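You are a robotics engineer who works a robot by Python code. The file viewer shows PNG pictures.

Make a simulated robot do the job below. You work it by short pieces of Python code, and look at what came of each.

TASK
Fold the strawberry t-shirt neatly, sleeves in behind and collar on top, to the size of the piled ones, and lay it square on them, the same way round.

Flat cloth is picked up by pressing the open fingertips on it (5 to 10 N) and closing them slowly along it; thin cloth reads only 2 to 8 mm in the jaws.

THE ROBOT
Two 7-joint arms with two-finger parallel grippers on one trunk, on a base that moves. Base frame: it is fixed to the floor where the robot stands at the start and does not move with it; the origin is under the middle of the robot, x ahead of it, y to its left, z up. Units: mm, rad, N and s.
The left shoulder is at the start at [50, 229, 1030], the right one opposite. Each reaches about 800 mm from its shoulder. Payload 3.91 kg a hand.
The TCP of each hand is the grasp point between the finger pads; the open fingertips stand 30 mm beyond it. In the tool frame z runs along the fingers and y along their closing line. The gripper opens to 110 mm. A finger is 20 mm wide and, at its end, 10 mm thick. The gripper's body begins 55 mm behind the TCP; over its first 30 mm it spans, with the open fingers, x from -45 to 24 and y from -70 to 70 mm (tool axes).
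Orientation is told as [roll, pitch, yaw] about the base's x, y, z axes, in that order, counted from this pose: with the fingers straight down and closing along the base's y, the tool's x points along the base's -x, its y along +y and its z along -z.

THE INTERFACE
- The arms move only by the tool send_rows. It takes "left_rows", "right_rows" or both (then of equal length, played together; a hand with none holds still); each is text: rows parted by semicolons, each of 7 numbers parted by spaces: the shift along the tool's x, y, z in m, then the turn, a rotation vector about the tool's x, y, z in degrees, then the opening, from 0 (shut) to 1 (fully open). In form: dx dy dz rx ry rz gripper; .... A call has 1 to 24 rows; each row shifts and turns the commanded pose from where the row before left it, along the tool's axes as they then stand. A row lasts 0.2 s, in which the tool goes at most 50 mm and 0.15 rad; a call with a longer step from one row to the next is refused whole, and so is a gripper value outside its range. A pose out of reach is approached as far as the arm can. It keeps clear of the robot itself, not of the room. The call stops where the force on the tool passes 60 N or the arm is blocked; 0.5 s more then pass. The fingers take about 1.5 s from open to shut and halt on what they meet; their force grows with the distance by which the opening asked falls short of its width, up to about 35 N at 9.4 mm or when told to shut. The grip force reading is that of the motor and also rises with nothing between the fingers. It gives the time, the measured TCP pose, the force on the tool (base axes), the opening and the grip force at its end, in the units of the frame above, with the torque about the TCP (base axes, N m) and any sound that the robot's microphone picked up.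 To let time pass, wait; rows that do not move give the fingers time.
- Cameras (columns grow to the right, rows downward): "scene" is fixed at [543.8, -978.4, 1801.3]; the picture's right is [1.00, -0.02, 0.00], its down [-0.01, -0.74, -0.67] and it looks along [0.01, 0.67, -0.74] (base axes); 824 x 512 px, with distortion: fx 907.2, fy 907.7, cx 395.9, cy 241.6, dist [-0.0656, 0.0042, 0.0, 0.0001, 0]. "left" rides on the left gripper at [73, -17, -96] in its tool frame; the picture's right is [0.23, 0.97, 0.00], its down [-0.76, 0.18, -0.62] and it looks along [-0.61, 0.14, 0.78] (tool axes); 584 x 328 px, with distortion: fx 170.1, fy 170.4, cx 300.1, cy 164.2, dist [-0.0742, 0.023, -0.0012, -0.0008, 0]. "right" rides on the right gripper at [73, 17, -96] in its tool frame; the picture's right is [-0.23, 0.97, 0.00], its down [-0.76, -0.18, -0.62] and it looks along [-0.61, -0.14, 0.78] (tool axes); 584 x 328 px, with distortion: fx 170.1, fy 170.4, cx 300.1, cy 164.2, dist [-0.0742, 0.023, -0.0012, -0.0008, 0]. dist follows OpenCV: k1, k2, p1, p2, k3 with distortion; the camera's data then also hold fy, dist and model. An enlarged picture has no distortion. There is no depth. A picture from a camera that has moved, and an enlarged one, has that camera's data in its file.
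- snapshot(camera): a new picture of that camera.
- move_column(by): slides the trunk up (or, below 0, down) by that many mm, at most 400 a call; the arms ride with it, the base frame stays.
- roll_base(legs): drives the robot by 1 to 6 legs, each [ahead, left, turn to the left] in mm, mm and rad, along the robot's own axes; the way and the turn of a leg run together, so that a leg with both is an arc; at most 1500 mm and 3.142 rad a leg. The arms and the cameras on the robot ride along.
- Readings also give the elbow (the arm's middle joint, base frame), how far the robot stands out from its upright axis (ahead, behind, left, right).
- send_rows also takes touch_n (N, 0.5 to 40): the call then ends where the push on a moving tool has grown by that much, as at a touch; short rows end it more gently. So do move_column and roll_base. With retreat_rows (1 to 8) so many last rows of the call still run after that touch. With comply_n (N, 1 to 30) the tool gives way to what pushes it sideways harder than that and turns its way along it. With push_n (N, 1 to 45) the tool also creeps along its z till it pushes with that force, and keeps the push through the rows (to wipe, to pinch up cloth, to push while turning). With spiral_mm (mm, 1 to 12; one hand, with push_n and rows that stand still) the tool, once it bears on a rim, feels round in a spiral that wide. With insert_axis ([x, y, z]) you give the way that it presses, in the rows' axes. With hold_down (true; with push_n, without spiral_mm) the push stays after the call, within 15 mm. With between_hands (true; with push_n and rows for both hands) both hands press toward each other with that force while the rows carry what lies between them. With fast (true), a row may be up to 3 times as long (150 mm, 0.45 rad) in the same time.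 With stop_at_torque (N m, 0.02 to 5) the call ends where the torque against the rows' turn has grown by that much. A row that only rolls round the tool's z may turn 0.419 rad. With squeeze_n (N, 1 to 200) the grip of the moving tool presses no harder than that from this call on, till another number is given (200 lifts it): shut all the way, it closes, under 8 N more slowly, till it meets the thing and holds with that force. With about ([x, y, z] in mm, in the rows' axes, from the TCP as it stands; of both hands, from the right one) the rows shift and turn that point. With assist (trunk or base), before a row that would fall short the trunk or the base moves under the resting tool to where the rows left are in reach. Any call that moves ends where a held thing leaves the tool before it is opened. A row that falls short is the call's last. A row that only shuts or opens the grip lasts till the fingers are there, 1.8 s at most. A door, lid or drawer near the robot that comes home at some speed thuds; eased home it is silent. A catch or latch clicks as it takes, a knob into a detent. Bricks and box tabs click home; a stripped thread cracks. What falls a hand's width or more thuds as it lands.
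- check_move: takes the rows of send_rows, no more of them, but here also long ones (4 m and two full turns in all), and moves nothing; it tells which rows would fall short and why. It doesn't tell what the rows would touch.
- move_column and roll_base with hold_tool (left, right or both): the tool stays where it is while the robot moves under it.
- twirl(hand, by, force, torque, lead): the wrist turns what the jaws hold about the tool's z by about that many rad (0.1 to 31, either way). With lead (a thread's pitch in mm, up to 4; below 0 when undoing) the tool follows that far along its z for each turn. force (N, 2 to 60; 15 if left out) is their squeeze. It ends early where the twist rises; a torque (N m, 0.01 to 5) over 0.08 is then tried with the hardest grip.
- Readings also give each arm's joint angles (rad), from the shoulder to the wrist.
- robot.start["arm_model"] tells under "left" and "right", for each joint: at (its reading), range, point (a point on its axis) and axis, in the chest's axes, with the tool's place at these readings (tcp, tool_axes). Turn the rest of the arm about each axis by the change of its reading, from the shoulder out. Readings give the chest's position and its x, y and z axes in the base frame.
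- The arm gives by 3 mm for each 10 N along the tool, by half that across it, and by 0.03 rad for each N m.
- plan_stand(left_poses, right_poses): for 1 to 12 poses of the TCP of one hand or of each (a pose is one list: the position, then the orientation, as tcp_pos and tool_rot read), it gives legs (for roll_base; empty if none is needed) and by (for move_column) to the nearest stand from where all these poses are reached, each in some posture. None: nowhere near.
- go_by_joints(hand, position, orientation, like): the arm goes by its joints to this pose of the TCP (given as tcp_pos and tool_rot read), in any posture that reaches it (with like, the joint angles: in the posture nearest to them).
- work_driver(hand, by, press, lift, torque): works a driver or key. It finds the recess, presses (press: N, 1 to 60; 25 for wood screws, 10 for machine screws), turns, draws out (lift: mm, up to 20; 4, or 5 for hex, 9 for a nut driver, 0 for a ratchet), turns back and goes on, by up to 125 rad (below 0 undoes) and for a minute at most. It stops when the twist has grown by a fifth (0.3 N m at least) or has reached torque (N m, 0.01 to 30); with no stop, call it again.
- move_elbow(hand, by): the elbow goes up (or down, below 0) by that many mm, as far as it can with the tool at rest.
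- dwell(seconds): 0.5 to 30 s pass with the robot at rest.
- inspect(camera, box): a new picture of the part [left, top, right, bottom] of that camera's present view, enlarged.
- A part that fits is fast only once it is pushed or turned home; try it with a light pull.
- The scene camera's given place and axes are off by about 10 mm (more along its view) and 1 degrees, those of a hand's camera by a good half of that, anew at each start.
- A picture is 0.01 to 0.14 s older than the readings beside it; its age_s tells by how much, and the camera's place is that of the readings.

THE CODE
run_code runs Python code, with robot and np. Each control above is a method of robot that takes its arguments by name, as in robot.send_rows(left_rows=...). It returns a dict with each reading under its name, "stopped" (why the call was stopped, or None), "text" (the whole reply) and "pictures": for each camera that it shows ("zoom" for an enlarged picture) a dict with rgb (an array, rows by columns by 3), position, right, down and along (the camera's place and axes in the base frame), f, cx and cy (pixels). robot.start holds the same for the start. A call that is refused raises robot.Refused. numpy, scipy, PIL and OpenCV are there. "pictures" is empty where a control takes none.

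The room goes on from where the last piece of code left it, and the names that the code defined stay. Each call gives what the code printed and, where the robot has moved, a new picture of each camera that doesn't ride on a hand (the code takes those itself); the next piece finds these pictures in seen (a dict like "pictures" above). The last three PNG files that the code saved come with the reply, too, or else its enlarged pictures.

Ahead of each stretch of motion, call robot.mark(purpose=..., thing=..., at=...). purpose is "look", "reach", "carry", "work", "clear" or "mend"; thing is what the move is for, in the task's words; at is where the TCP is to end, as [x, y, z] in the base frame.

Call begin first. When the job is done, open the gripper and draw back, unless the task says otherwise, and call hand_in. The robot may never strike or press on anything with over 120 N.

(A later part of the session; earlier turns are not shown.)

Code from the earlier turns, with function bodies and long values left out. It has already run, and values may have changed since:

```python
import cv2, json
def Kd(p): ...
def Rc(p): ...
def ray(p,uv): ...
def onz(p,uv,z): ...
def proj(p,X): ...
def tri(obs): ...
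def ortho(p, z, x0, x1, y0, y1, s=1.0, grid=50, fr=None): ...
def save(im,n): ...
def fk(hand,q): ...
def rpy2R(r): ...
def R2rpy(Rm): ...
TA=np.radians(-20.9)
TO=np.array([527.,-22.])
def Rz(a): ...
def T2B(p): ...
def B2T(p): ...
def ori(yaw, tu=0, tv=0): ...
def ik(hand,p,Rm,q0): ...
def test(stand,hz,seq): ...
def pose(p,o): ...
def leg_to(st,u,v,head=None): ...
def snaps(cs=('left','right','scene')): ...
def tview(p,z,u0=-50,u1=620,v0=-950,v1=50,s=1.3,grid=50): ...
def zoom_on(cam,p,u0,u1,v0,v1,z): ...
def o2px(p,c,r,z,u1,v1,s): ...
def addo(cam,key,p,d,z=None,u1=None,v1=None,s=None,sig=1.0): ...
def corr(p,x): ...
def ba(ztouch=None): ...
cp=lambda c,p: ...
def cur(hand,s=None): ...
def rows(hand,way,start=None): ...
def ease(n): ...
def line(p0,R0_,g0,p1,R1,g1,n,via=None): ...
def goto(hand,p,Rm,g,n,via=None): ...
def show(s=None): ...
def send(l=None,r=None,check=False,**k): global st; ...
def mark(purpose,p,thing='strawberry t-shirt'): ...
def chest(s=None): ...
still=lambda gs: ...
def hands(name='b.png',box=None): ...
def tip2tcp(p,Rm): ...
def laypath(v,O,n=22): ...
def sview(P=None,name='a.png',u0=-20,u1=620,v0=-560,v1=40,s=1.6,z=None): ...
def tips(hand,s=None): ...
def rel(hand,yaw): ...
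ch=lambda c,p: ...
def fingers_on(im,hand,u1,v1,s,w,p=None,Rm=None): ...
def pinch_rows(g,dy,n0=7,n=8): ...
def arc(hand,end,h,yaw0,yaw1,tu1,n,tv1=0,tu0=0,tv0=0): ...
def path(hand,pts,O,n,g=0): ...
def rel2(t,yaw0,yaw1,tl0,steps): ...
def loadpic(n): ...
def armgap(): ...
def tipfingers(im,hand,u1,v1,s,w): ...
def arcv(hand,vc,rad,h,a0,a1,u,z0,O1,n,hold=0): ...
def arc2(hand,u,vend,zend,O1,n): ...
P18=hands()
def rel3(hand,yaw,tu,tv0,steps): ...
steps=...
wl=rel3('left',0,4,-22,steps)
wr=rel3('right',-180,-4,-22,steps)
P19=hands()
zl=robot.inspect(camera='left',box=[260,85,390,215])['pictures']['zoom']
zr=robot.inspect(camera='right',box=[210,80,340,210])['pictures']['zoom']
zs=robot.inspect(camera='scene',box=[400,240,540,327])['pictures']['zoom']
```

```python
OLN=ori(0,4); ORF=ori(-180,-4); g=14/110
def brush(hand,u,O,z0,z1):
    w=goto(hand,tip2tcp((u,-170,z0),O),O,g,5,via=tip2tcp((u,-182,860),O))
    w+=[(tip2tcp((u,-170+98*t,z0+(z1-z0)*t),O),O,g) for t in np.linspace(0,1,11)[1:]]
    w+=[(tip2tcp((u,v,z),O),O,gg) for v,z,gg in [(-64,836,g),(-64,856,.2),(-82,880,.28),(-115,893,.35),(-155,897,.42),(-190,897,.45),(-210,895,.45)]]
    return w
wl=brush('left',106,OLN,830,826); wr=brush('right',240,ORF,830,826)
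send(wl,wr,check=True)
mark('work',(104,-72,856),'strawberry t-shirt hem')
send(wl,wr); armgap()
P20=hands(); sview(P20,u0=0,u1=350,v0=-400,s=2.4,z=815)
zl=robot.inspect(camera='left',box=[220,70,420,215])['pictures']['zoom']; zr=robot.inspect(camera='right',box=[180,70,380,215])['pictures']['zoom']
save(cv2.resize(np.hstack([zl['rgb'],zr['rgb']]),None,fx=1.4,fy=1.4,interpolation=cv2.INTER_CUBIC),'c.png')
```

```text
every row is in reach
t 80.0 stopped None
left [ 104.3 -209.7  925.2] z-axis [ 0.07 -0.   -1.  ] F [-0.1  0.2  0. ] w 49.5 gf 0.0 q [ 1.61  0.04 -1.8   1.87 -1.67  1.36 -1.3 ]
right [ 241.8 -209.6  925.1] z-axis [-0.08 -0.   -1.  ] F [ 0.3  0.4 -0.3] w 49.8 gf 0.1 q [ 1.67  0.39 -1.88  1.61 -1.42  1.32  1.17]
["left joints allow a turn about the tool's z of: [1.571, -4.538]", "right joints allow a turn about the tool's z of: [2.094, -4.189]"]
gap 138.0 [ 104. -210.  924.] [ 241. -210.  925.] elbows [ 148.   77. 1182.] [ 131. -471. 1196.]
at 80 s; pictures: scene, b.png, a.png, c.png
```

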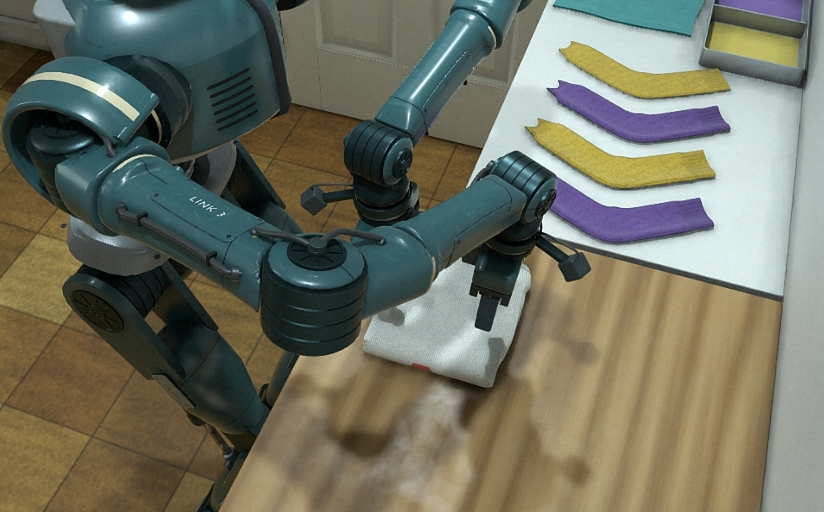

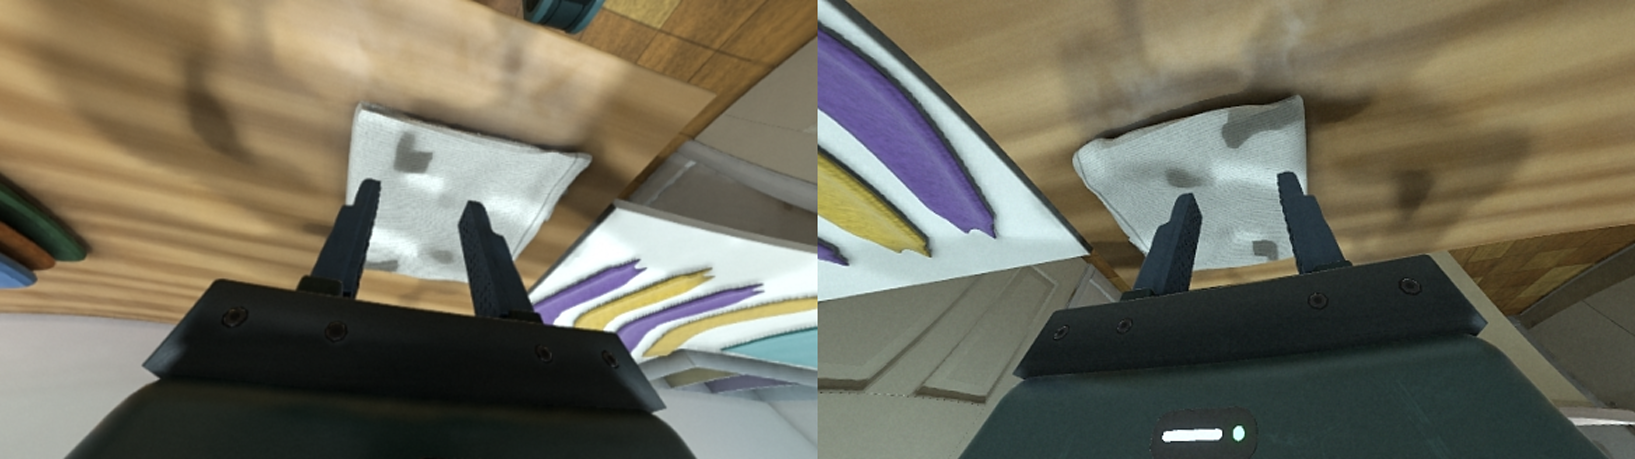

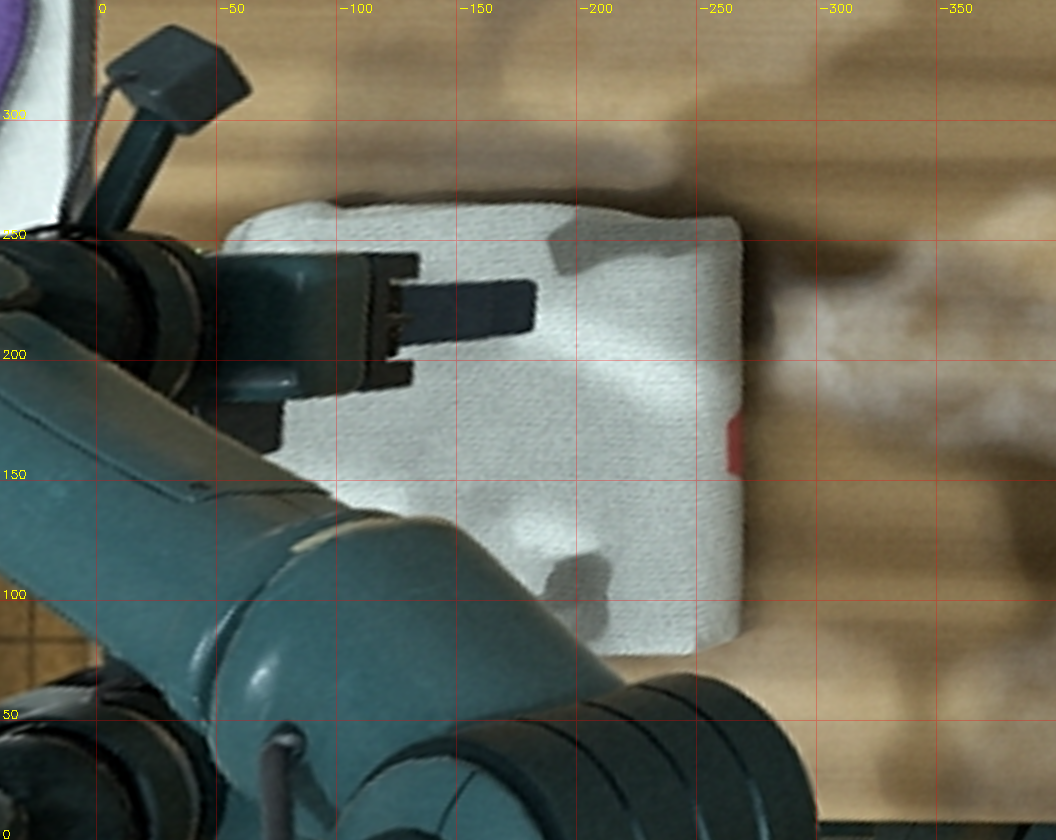

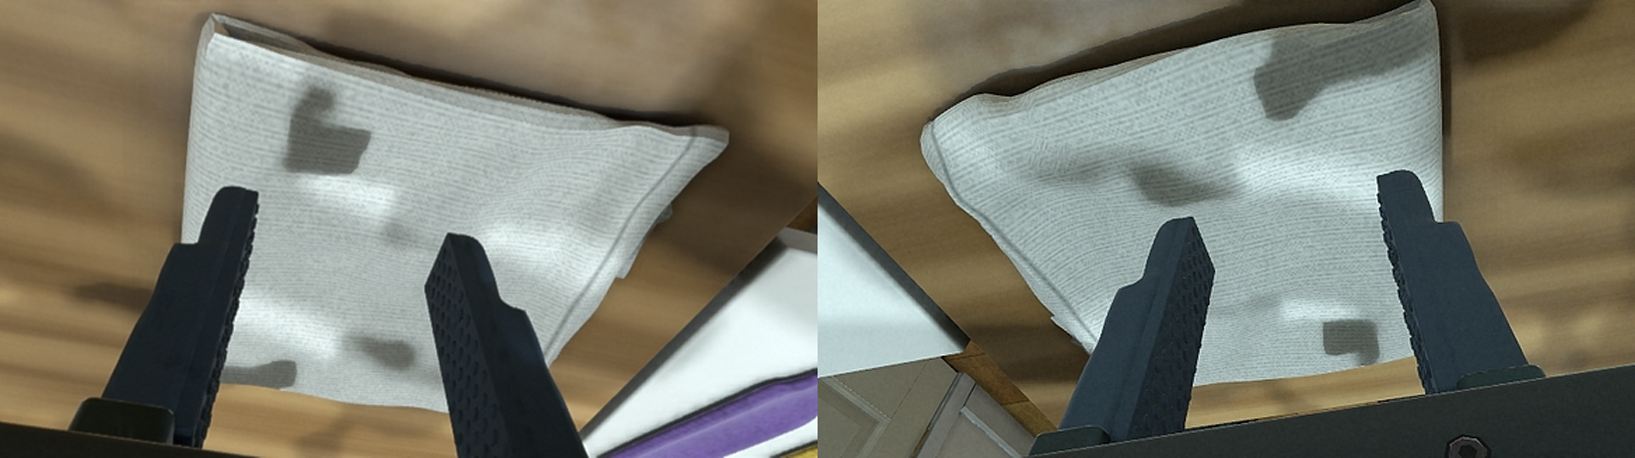

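```python
save(np.hstack([tview(ch('left',P20['left']),820,40,320,-320,0,2.4,20),tview(ch('right',P20['right']),820,40,320,-320,0,2.4,20)]),'a.png')
mark('reach',(103,-277,843))
st=robot.roll_base(legs=[[0,-105,0]]); show(); print(chest())
TH=24; OLS=ori(0,4,TH); ORS=ori(-180,-4,TH); g=52/110
wl=goto('left',tip2tcp((102,-270,850),OLS),OLS,g,7); wr=goto('right',tip2tcp((244,-270,850),ORS),ORS,g,7)
send(wl+[(tip2tcp((102,-266,816),OLS),OLS,g),(tip2tcp((102,-250,808),OLS),OLS,0)],wr+[(tip2tcp((244,-266,816),ORS),ORS,g),(tip2tcp((244,-250,808),ORS),ORS,0)],check=True)
```

```text
t 81.8 stopped None
left [ 104.4 -316.2  925.1] z-axis [ 0.07 -0.   -1.  ] F [-0.2  0.   0. ] w 49.5 gf 0.1 q [ 1.61  0.04 -1.8   1.87 -1.67  1.36 -1.29]
right [ 242.  -316.1  925.1] z-axis [-0.08 -0.   -1.  ] F [ 0.4 -0.1  0.2] w 49.8 gf 0.1 q [ 1.67  0.39 -1.88  1.61 -1.41  1.32  1.18]
[-211.87270259 -249.39191626 1173.9       ]
every row is in reach
at 82 s; pictures: scene, a.png
```

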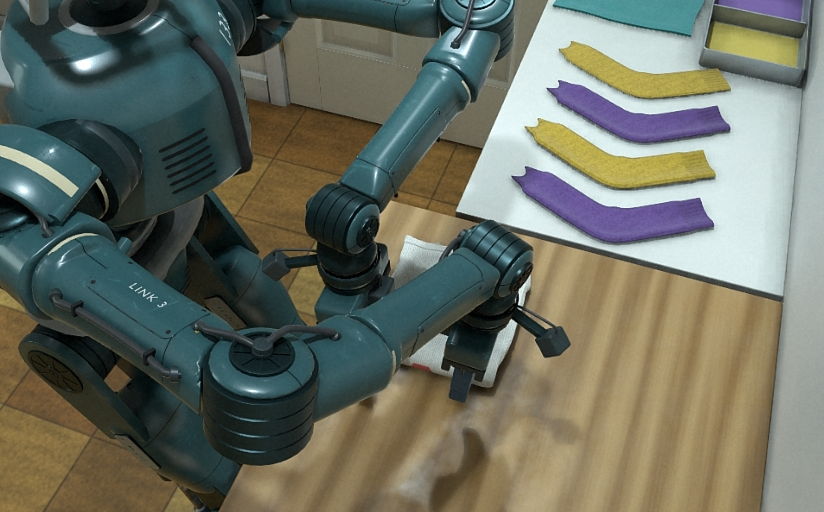

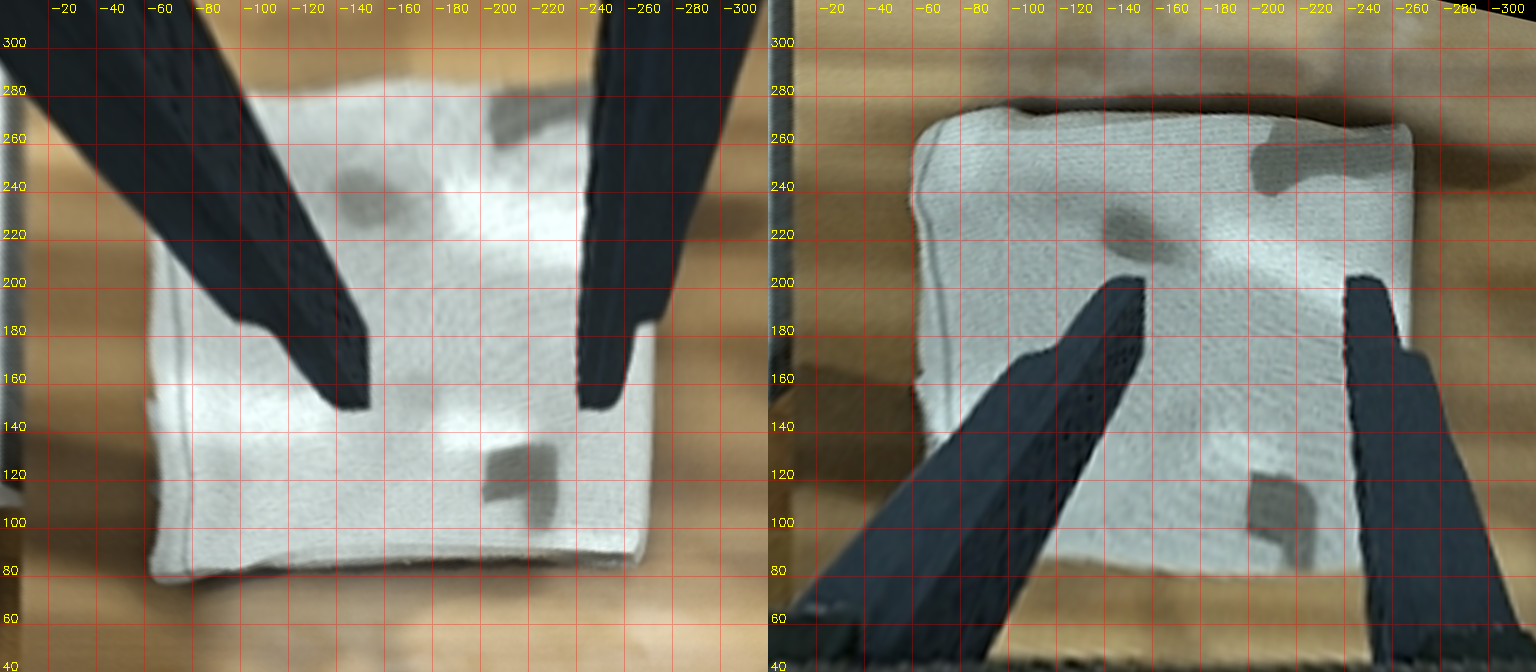

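```python
wl=goto('left',tip2tcp((103,-264,832),OLS),OLS,g,8,via=tip2tcp((103,-268,880),OLS)); wr=goto('right',tip2tcp((247,-264,832),ORS),ORS,g,8,via=tip2tcp((247,-268,880),ORS))
send(wl,wr); armgap()
P21=hands(); hands('c.png',[200,70,400,220])
a=tipfingers(tview(ch('left',P21['left']),820,50,310,-340,-160,3,20),'left',310,-160,3,52)
b=tipfingers(tview(ch('right',P21['right']),820,50,310,-340,-160,3,20),'right',310,-160,3,52)
save(np.hstack([a,b]),'a.png')
```

```text
t 84.6 stopped None
left [ 100.7 -276.8  859.7] z-axis [ 0.07  0.4  -0.91] F [-0.4 -0.3  0. ] w 52.5 gf 0.1 q [ 1.54 -0.15 -2.    1.67 -1.61  1.57 -1.32]
right [ 248.7 -275.7  859.3] z-axis [-0.07  0.41 -0.91] F [0.3 0.3 0.1] w 52.8 gf 0.1 q [ 1.4   0.47 -1.79  1.55 -1.42  0.95  0.97]
["left joints allow a turn about the tool's z of: [1.571, -4.363]", "right joints allow a turn about the tool's z of: [2.094, -3.84]"]
gap 148.0 [ 101. -277.  860.] [ 249. -277.  860.] elbows [ 141.  -85. 1157.] [ 118. -602. 1122.]
at 85 s; pictures: scene, b.png, c.png, a.png
```

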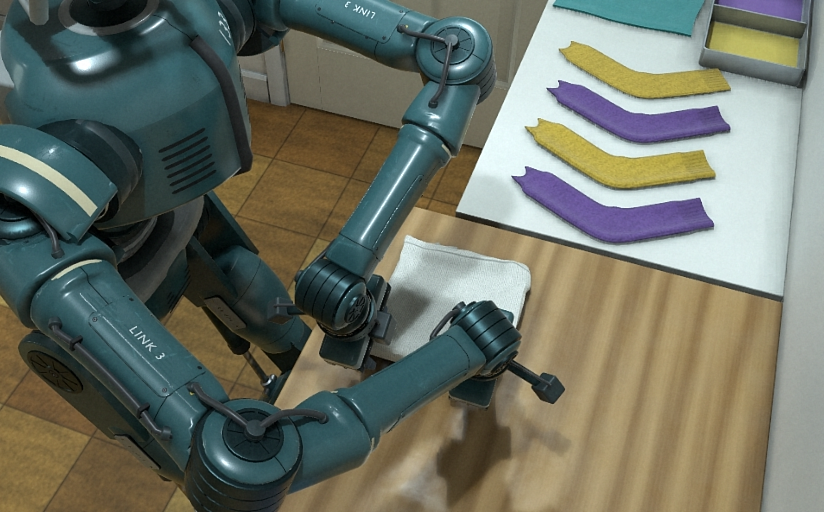

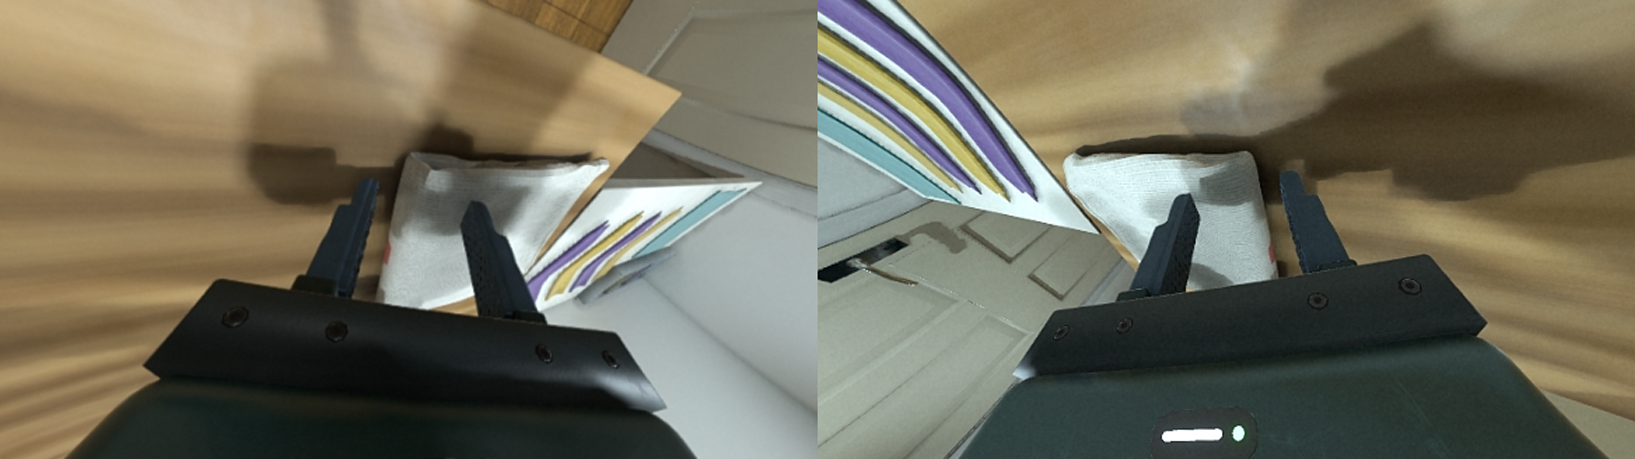

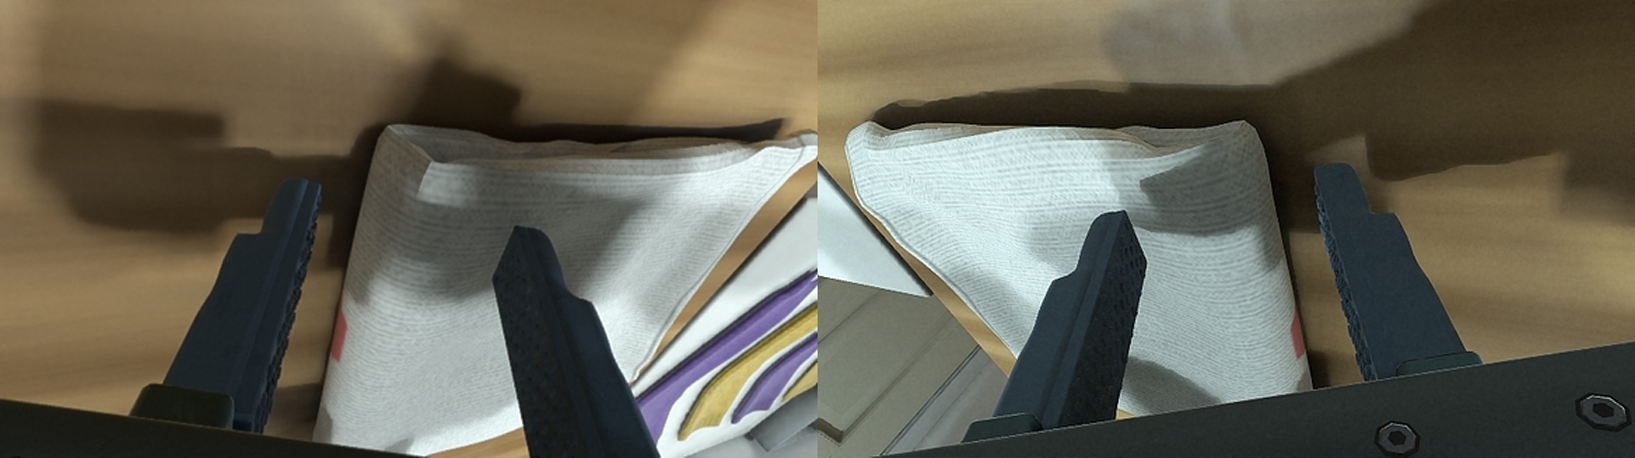

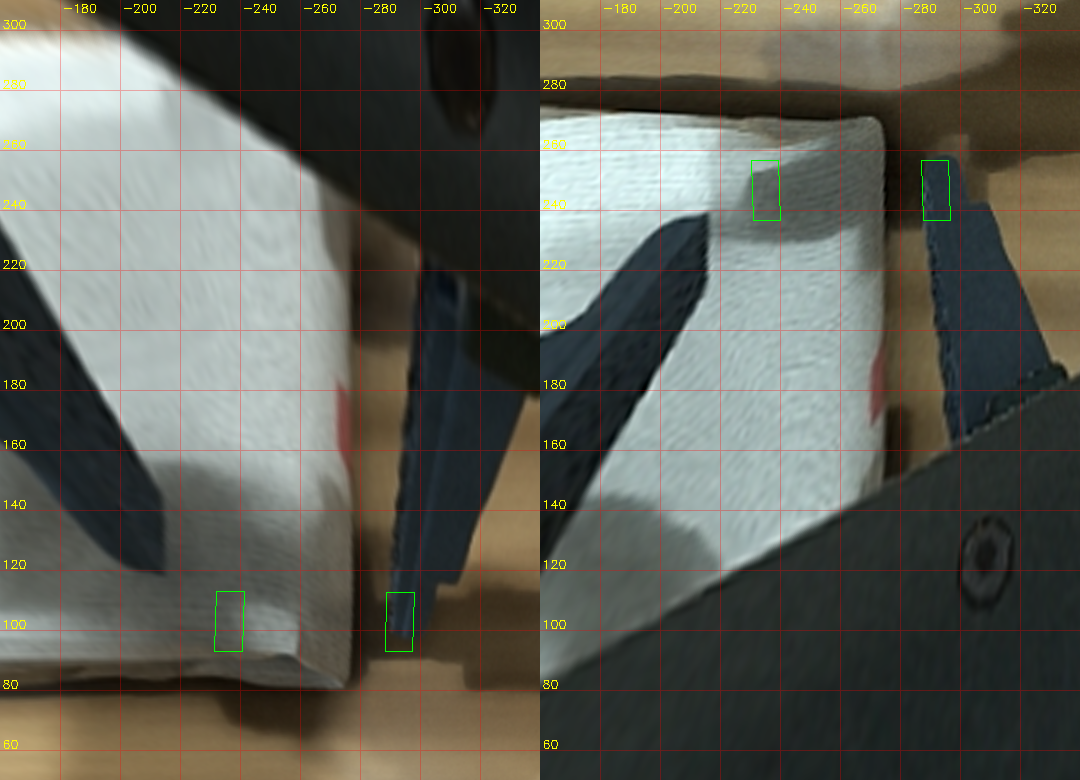

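```python
send(goto('left',tip2tcp((103,-266,820),OLS),OLS,g,2),goto('right',tip2tcp((248,-265,820),ORS),ORS,g,2))
send(still([g]*6),still([g]*6),push_n=4)
print(tips('left'),tips('right'))
hands('c.png',[200,70,400,220])
```

```text
t 85.3 stopped None
left [ 102.  -277.5  846.8] z-axis [ 0.07  0.41 -0.91] F [-0.3 -0.3  0. ] w 52.5 gf 0.1 q [ 1.52 -0.17 -2.02  1.64 -1.62  1.56 -1.33]
right [ 250.3 -276.7  847.8] z-axis [-0.07  0.41 -0.91] F [0.3 0.2 0.2] w 52.8 gf 0.1 q [ 1.38  0.46 -1.79  1.52 -1.42  0.93  0.95]
["left joints allow a turn about the tool's z of: [1.571, -4.363]", "right joints allow a turn about the tool's z of: [2.094, -3.84]"]
t 86.7 stopped None
left [ 101.1 -276.5  845. ] z-axis [ 0.07  0.41 -0.91] F [-0.3  0.4  2.9] w 52.3 gf 0.0 q [ 1.52 -0.16 -2.03  1.64 -1.63  1.55 -1.33]
right [ 249.8 -275.2  843.7] z-axis [-0.07  0.4  -0.91] F [-0.2 -1.5  3.1] w 52.8 gf 0.7 q [ 1.38  0.46 -1.8   1.52 -1.44  0.93  0.96]
["left joints allow a turn about the tool's z of: [1.571, -4.363]", "right joints allow a turn about the tool's z of: [2.094, -3.84]"]
[ 103.23598587 -264.3525012   817.66517843] [ 247.79335465 -263.14687478  816.29757177]
at 87 s; pictures: scene, c.png
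```

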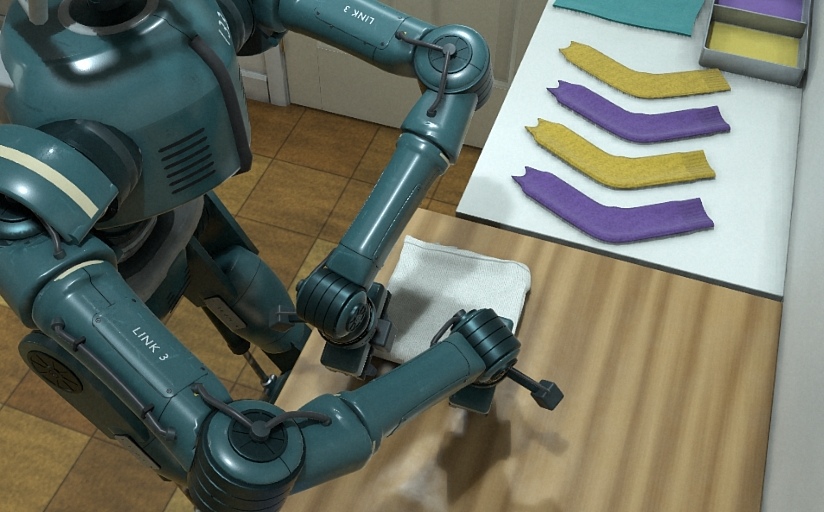

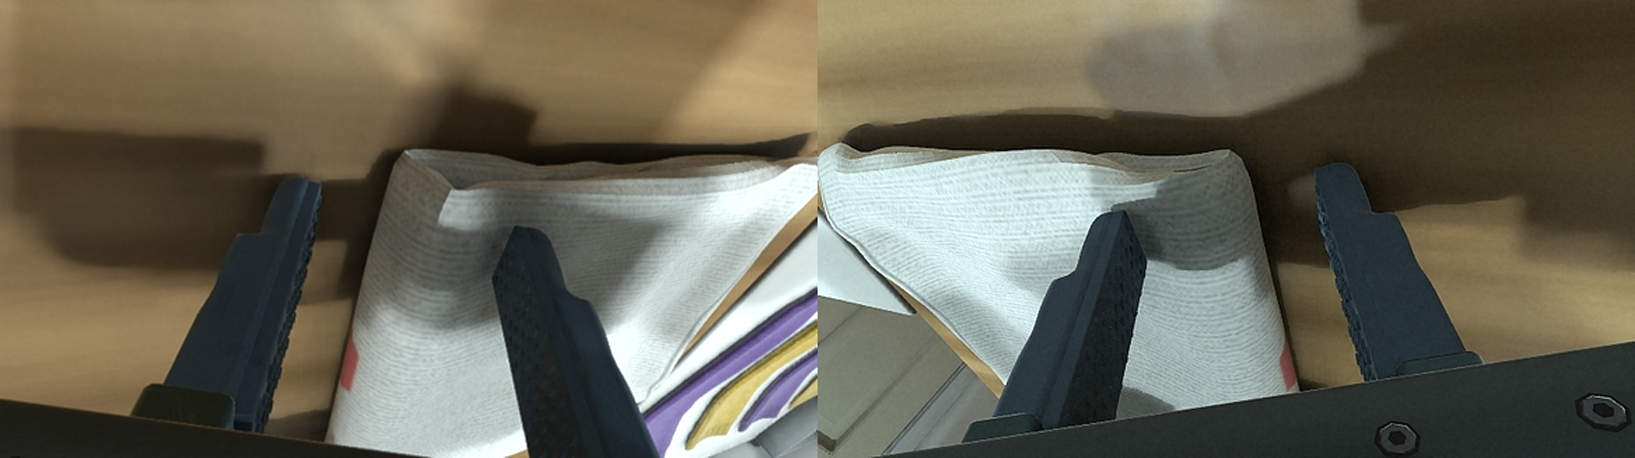

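```python
def pin(hand,yaw,tu,zt):
    t=tips(hand); vin=t[1]+26.2*np.cos(np.radians(24)); w=[]
    for s in (0.25,0.5,0.75,1):
        th=24-12*s; ww=52-13*s; O=ori(yaw,tu,th); a=np.radians(th)
        w.append((tip2tcp((t[0],vin-ww/2*np.cos(a),zt+2.0+(ww/2+8)*np.sin(a)),O),O,ww/110))
    return w
send(pin('left',0,4,803.9),pin('right',-180,-4,802.5))
g=39/110
send(pinch_rows(g,12,n0=5,n=10)+'; 0 0 0 0 0 0 0',pinch_rows(g,-12,n0=5,n=10)+'; 0 0 0 0 0 0 0',push_n=7)
print(tips('left'),tips('right'))
P22=hands(); hands('c.png',[200,70,400,220])
```

```text
t 88.0 stopped None
left [ 101.2 -265.5  840.2] z-axis [ 0.07  0.21 -0.97] F [-0.1 -0.1  0.7] w 39.3 gf 0.0 q [ 1.52 -0.   -2.01  1.81 -1.74  1.38 -1.29]
right [ 250.1 -264.2  838.5] z-axis [-0.07  0.21 -0.98] F [-0.2 -0.1  1. ] w 38.9 gf 0.3 q [ 1.44  0.31 -1.87  1.45 -1.49  1.06  1.1 ]
["left joints allow a turn about the tool's z of: [1.745, -4.538]", "right joints allow a turn about the tool's z of: [1.92, -4.014]"]
t 91.7 stopped None
left [ 102.  -253.3  838.4] z-axis [ 0.07  0.21 -0.97] F [ 1.2 -1.8  6.6] w 8.5 gf 13.3 q [ 1.52  0.04 -2.03  1.84 -1.76  1.37 -1.29]
right [ 249.3 -251.8  838.4] z-axis [-0.07  0.21 -0.97] F [-0.6 -1.7  6.6] w 8.7 gf 17.0 q [ 1.43  0.28 -1.86  1.43 -1.5   1.06  1.1 ]
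["left joints allow a turn about the tool's z of: [1.745, -4.538]", "right joints allow a turn about the tool's z of: [1.92, -4.014]"]
[ 104.0952369  -246.94423932  809.15611649] [ 247.38406688 -245.4227982   809.15525558]
at 93 s; pictures: scene, b.png, c.png
```

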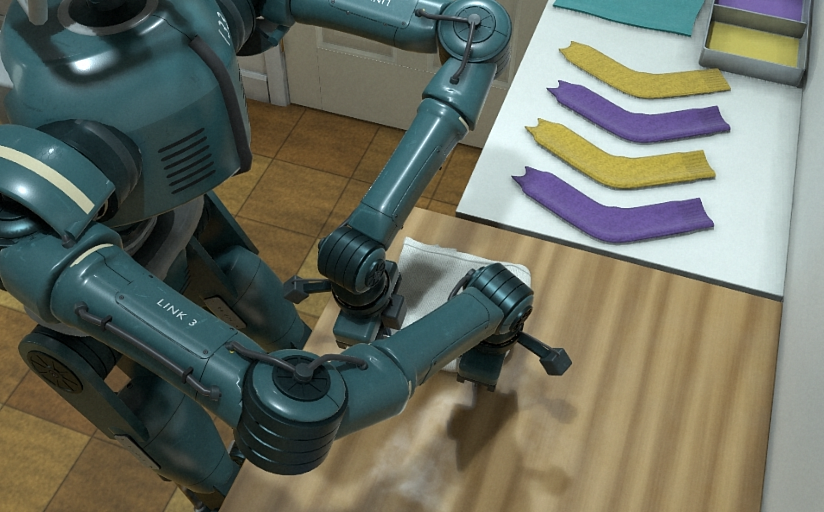

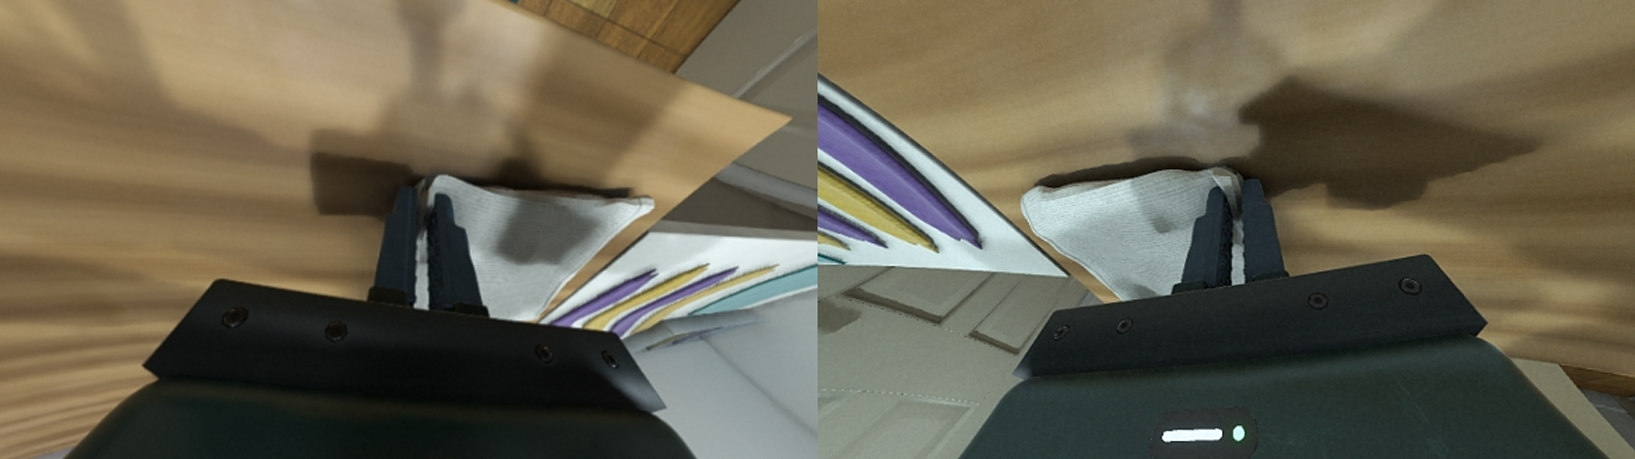

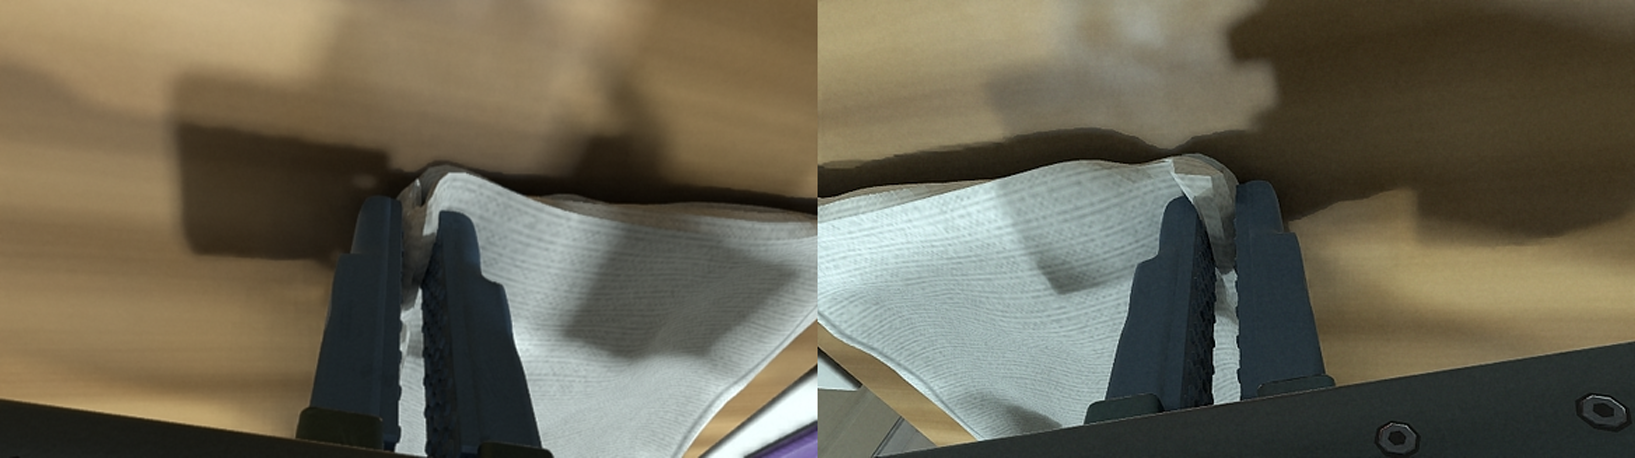

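```python
mark('carry',(347,-615,895))
wl=path('left',[(104,-246,835),(103.5,-244,890)],ori(0,4,4),6); wr=path('right',[(247.5,-245,835),(248,-244,890)],ori(-180,-4,4),6)
send(wl,wr)
P23=hands(); hands('c.png',[200,70,400,220])
```

```text
t 94.4 stopped None
left [ 102.  -245.   917.8] z-axis [ 0.06  0.07 -1.  ] F [ 0.5 -0.1 -0.4] w 8.2 gf 12.7 q [ 1.66  0.2  -1.87  2.04 -1.67  1.36 -1.3 ]
right [ 250.2 -244.8  918. ] z-axis [-0.07  0.06 -1.  ] F [-0.5  0.  -0.2] w 7.8 gf 14.0 q [ 1.6   0.21 -1.83  1.44 -1.42  1.29  1.2 ]
["left joints allow a turn about the tool's z of: [1.571, -4.363]", "right joints allow a turn about the tool's z of: [2.094, -4.189]"]
at 95 s; pictures: scene, b.png, c.png
```

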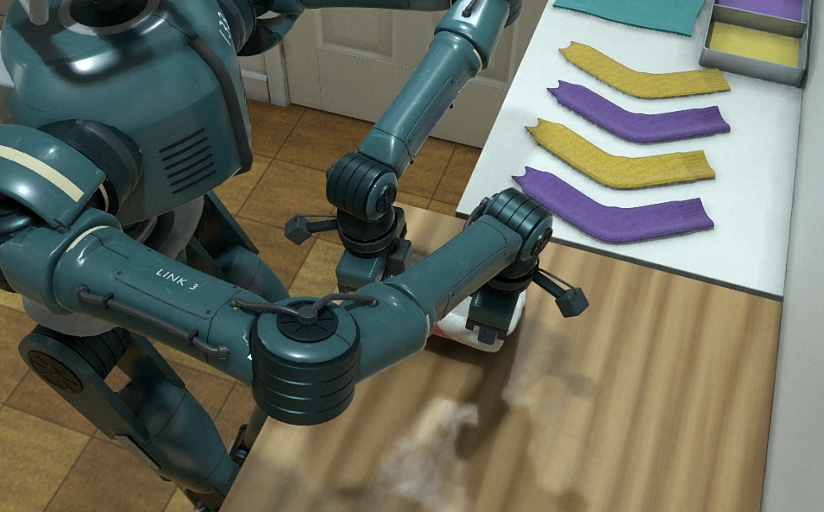

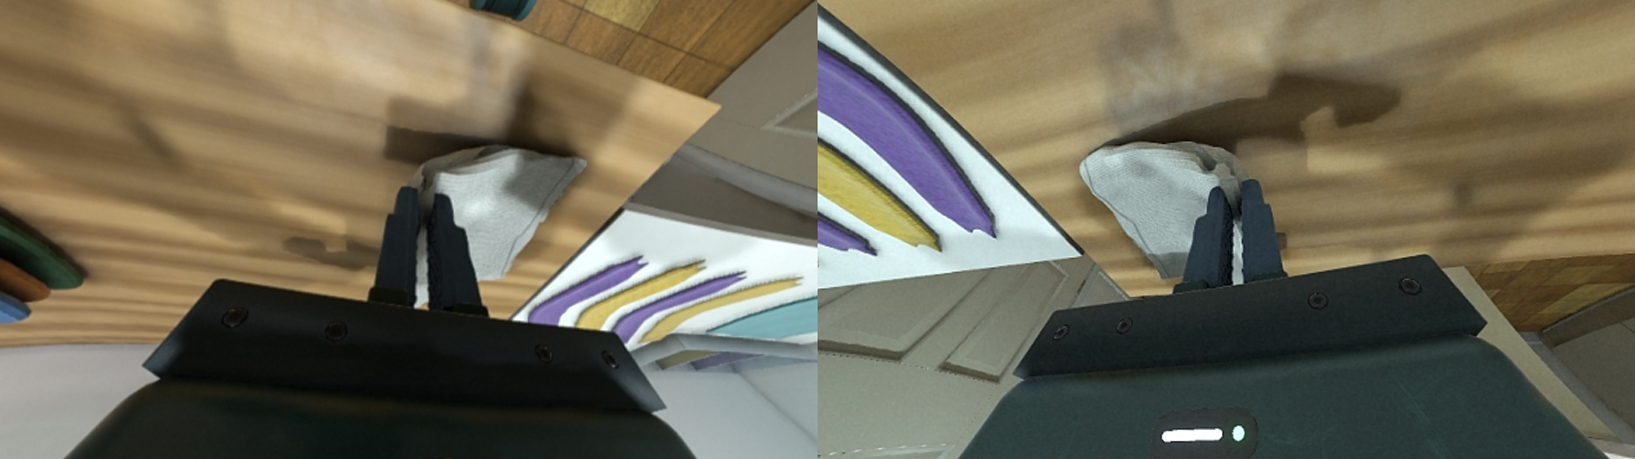

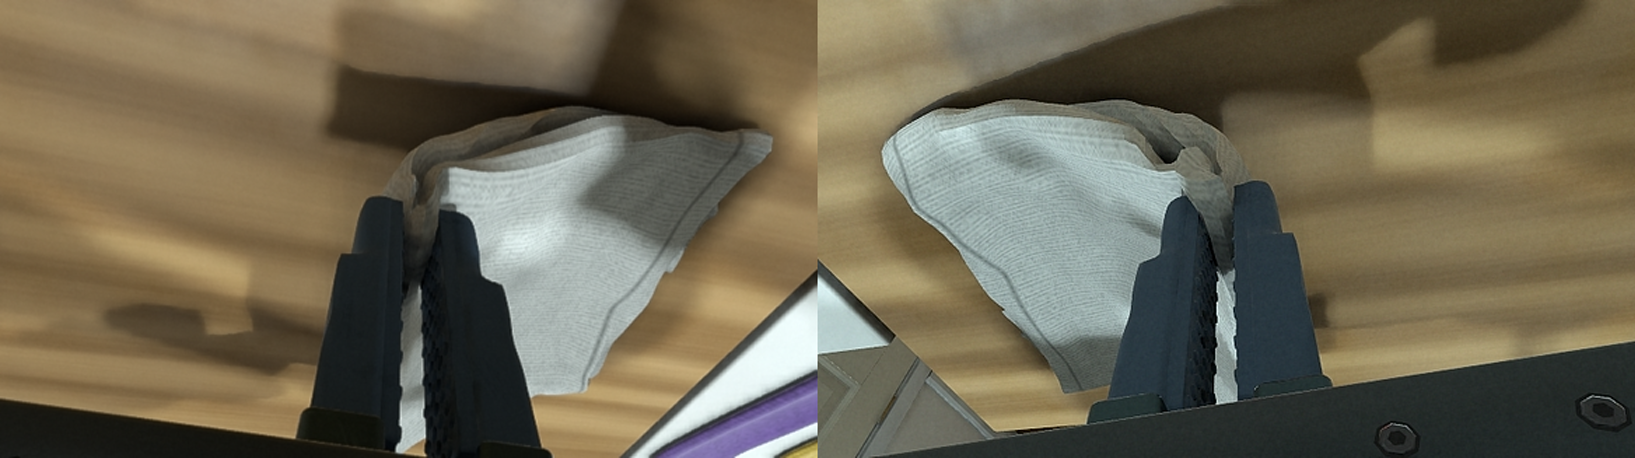

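```python
wl=path('left',[(104,-245,960),(108,-252,1025),(135,-275,1075),(172,-310,1092)],ori(0,4,-8),16); wr=path('right',[(248,-245,960),(252,-252,1025),(279,-275,1075),(316,-310,1092)],ori(-180,-4,-8),16)
send(wl,wr,check=True)
send(wl,wr); armgap()
P24=hands(); hands('c.png',[200,70,400,220])
```

```text
every row is in reach
t 98.6 stopped None
left [ 169.4 -305.2 1121.3] z-axis [ 0.07 -0.14 -0.99] F [ 0.5  0.4 -0.2] w 8.1 gf 12.4 q [ 1.89  0.19 -1.48  1.7  -1.3   1.53 -1.6 ]
right [ 318.1 -306.7 1120.1] z-axis [-0.07 -0.13 -0.99] F [-0.3  0.3  0. ] w 7.7 gf 13.2 q [ 1.92  0.14 -1.72  1.05 -1.26  1.81  0.9 ]
["left joints allow a turn about the tool's z of: [1.396, -5.585]", "right joints allow a turn about the tool's z of: [2.269, -3.84]"]
gap 128.0 [ 158. -284. 1277.] [ 248. -374. 1294.] elbows [ 130.   17. 1273.] [ 130. -504. 1275.]
at 99 s; pictures: scene, b.png, c.png
```

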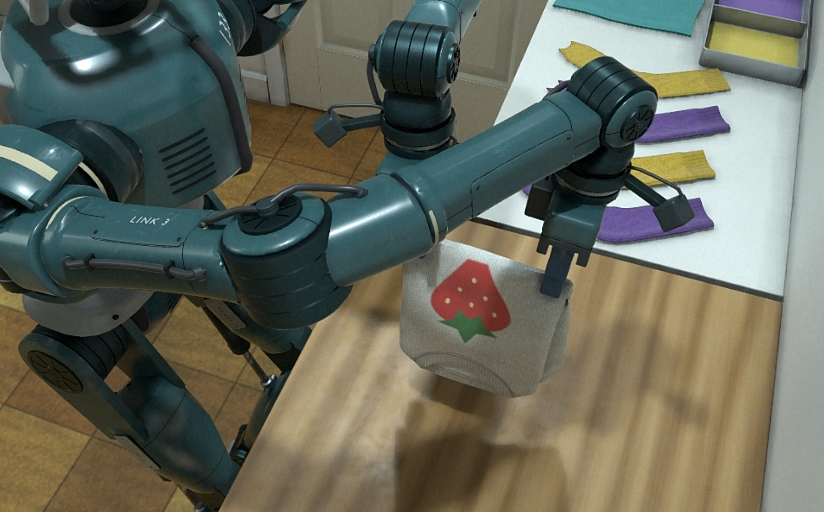

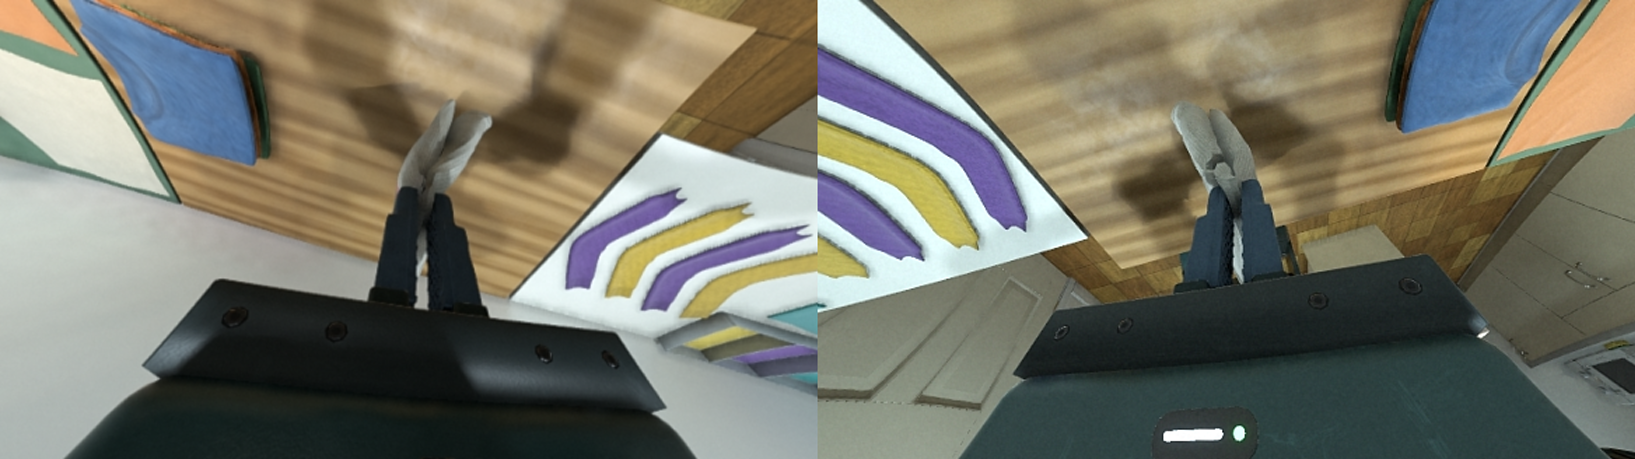

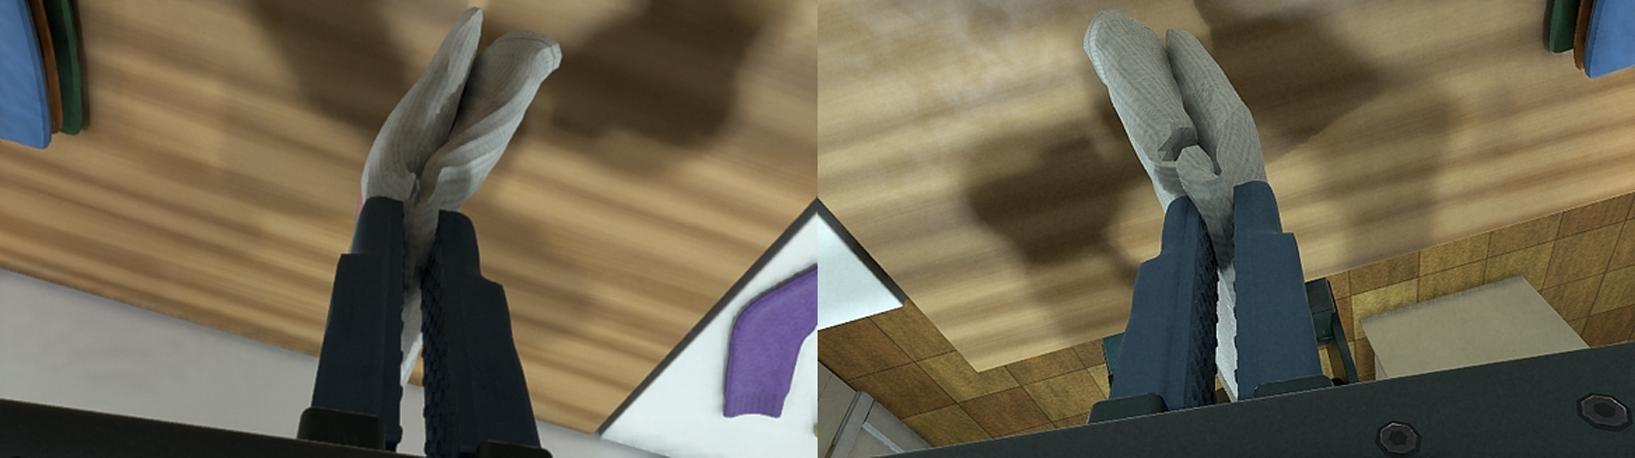

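```python
zs=robot.inspect(camera='scene',box=[370,235,610,405])['pictures']['zoom']; save(zs['rgb'],'a.png')
def vview(p,v,u0,u1,z0,z1,s=2.5):
    U,Z=np.meshgrid(np.arange(u0,u1,1/s),np.arange(z1,z0,-1/s))
    pts=np.stack([U.ravel(),np.full(U.size,v),Z.ravel()],1)@Rz(TA).T+[TO[0],TO[1],0]
    uv=proj(p,pts).astype(np.float32).reshape(U.shape+(2,)); im=cv2.remap(p['rgb'],uv[...,0],uv[...,1],cv2.INTER_CUBIC)
    for u in range(int(np.ceil(u0/20)*20),u1,20):
        cv2.line(im,(int((u-u0)*s),0),(int((u-u0)*s),im.shape[0]),(255,120,120),1); cv2.putText(im,str(u),(int((u-u0)*s)+2,12),0,.4,(255,255,0))
    for z in range(int(np.ceil(z0/20)*20),z1,20):
        cv2.line(im,(0,int((z1-z)*s)),(im.shape[1],int((z1-z)*s)),(255,120,120),1); cv2.putText(im,str(z),(2,int((z1-z)*s)-2),0,.4,(255,255,0))
    return im
save(vview(cp('scene',zs),-318,120,380,840,1140),'b.png')
zl=robot.inspect(camera='left',box=[200,70,400,220])['pictures']['zoom']; zr=robot.inspect(camera='right',box=[200,70,400,220])['pictures']['zoom']
for nm,p,uv,u in [('L shoulder',zl,(476,8),152),('L hem',zl,(555,45),150),('R shoulder',zr,(1175-818,28),328),('R hem',zr,(1100-818,12),336)]:
    q=ch(nm[0]=='L' and 'left' or 'right',p); o=B2T(q['position']); d=Rz(-TA)@ray(q,np.array(uv)/1.4); print(nm,(o+d*(895-o[2])/d[2]).round())
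```

```text
L shoulder [ 156. -306.  895.]
L hem [ 162. -257.  895.]
R shoulder [ 322. -311.  895.]
R hem [ 341. -274.  895.]
at 99 s; pictures: a.png, b.png
```

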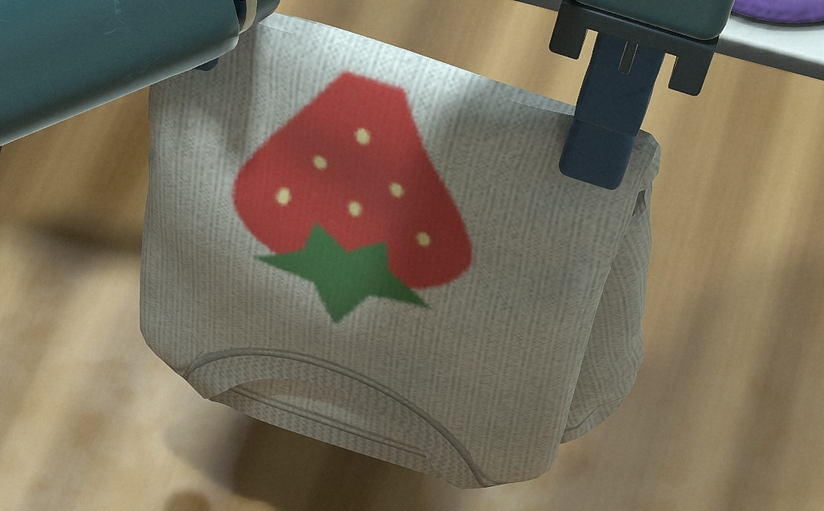

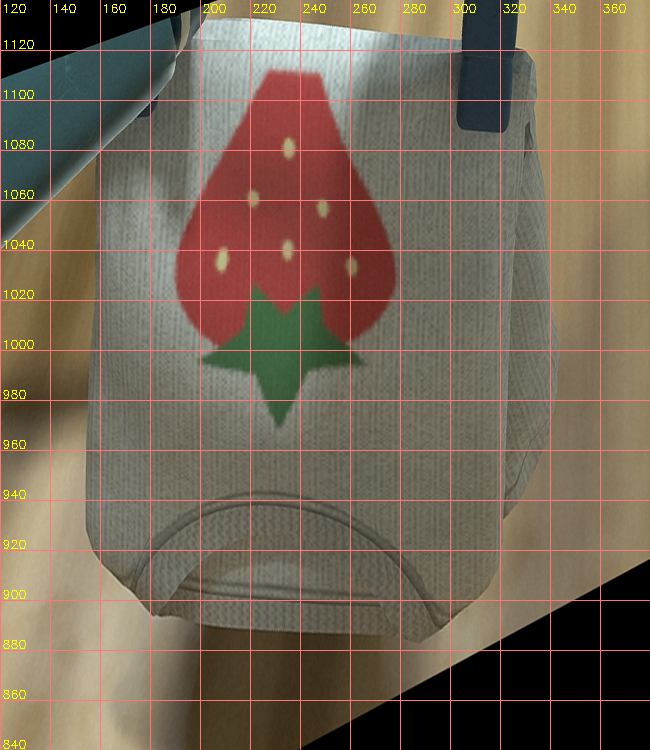

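```python
st=robot.roll_base(legs=[[30,-341,0]]); show(); print(chest(),tips('left'),tips('right'))
P25=hands()
save(np.hstack([tview(ch('left',P25['left']),857,140,420,-880,-560,2.4,20),tview(ch('right',P25['right']),857,140,420,-880,-560,2.4,20)]),'a.png')
```

```text
t 102.2 stopped None
left [ 200.7 -642.2 1121.1] z-axis [ 0.07 -0.14 -0.99] F [ 0.7 -0.1 -0.4] w 8.1 gf 12.0 q [ 1.89  0.19 -1.48  1.7  -1.3   1.53 -1.6 ]
right [ 349.7 -643.8 1120.3] z-axis [-0.07 -0.13 -0.99] F [-0.6 -0.1 -0.1] w 7.7 gf 13.1 q [ 1.92  0.14 -1.72  1.05 -1.26  1.81  0.9 ]
[-180.02819929 -586.19169003 1173.5       ] [ 202.73345527 -646.33112994 1091.46217503] [ 347.64713095 -647.86137109 1090.64370093]
at 102 s; pictures: scene, b.png, a.png
```

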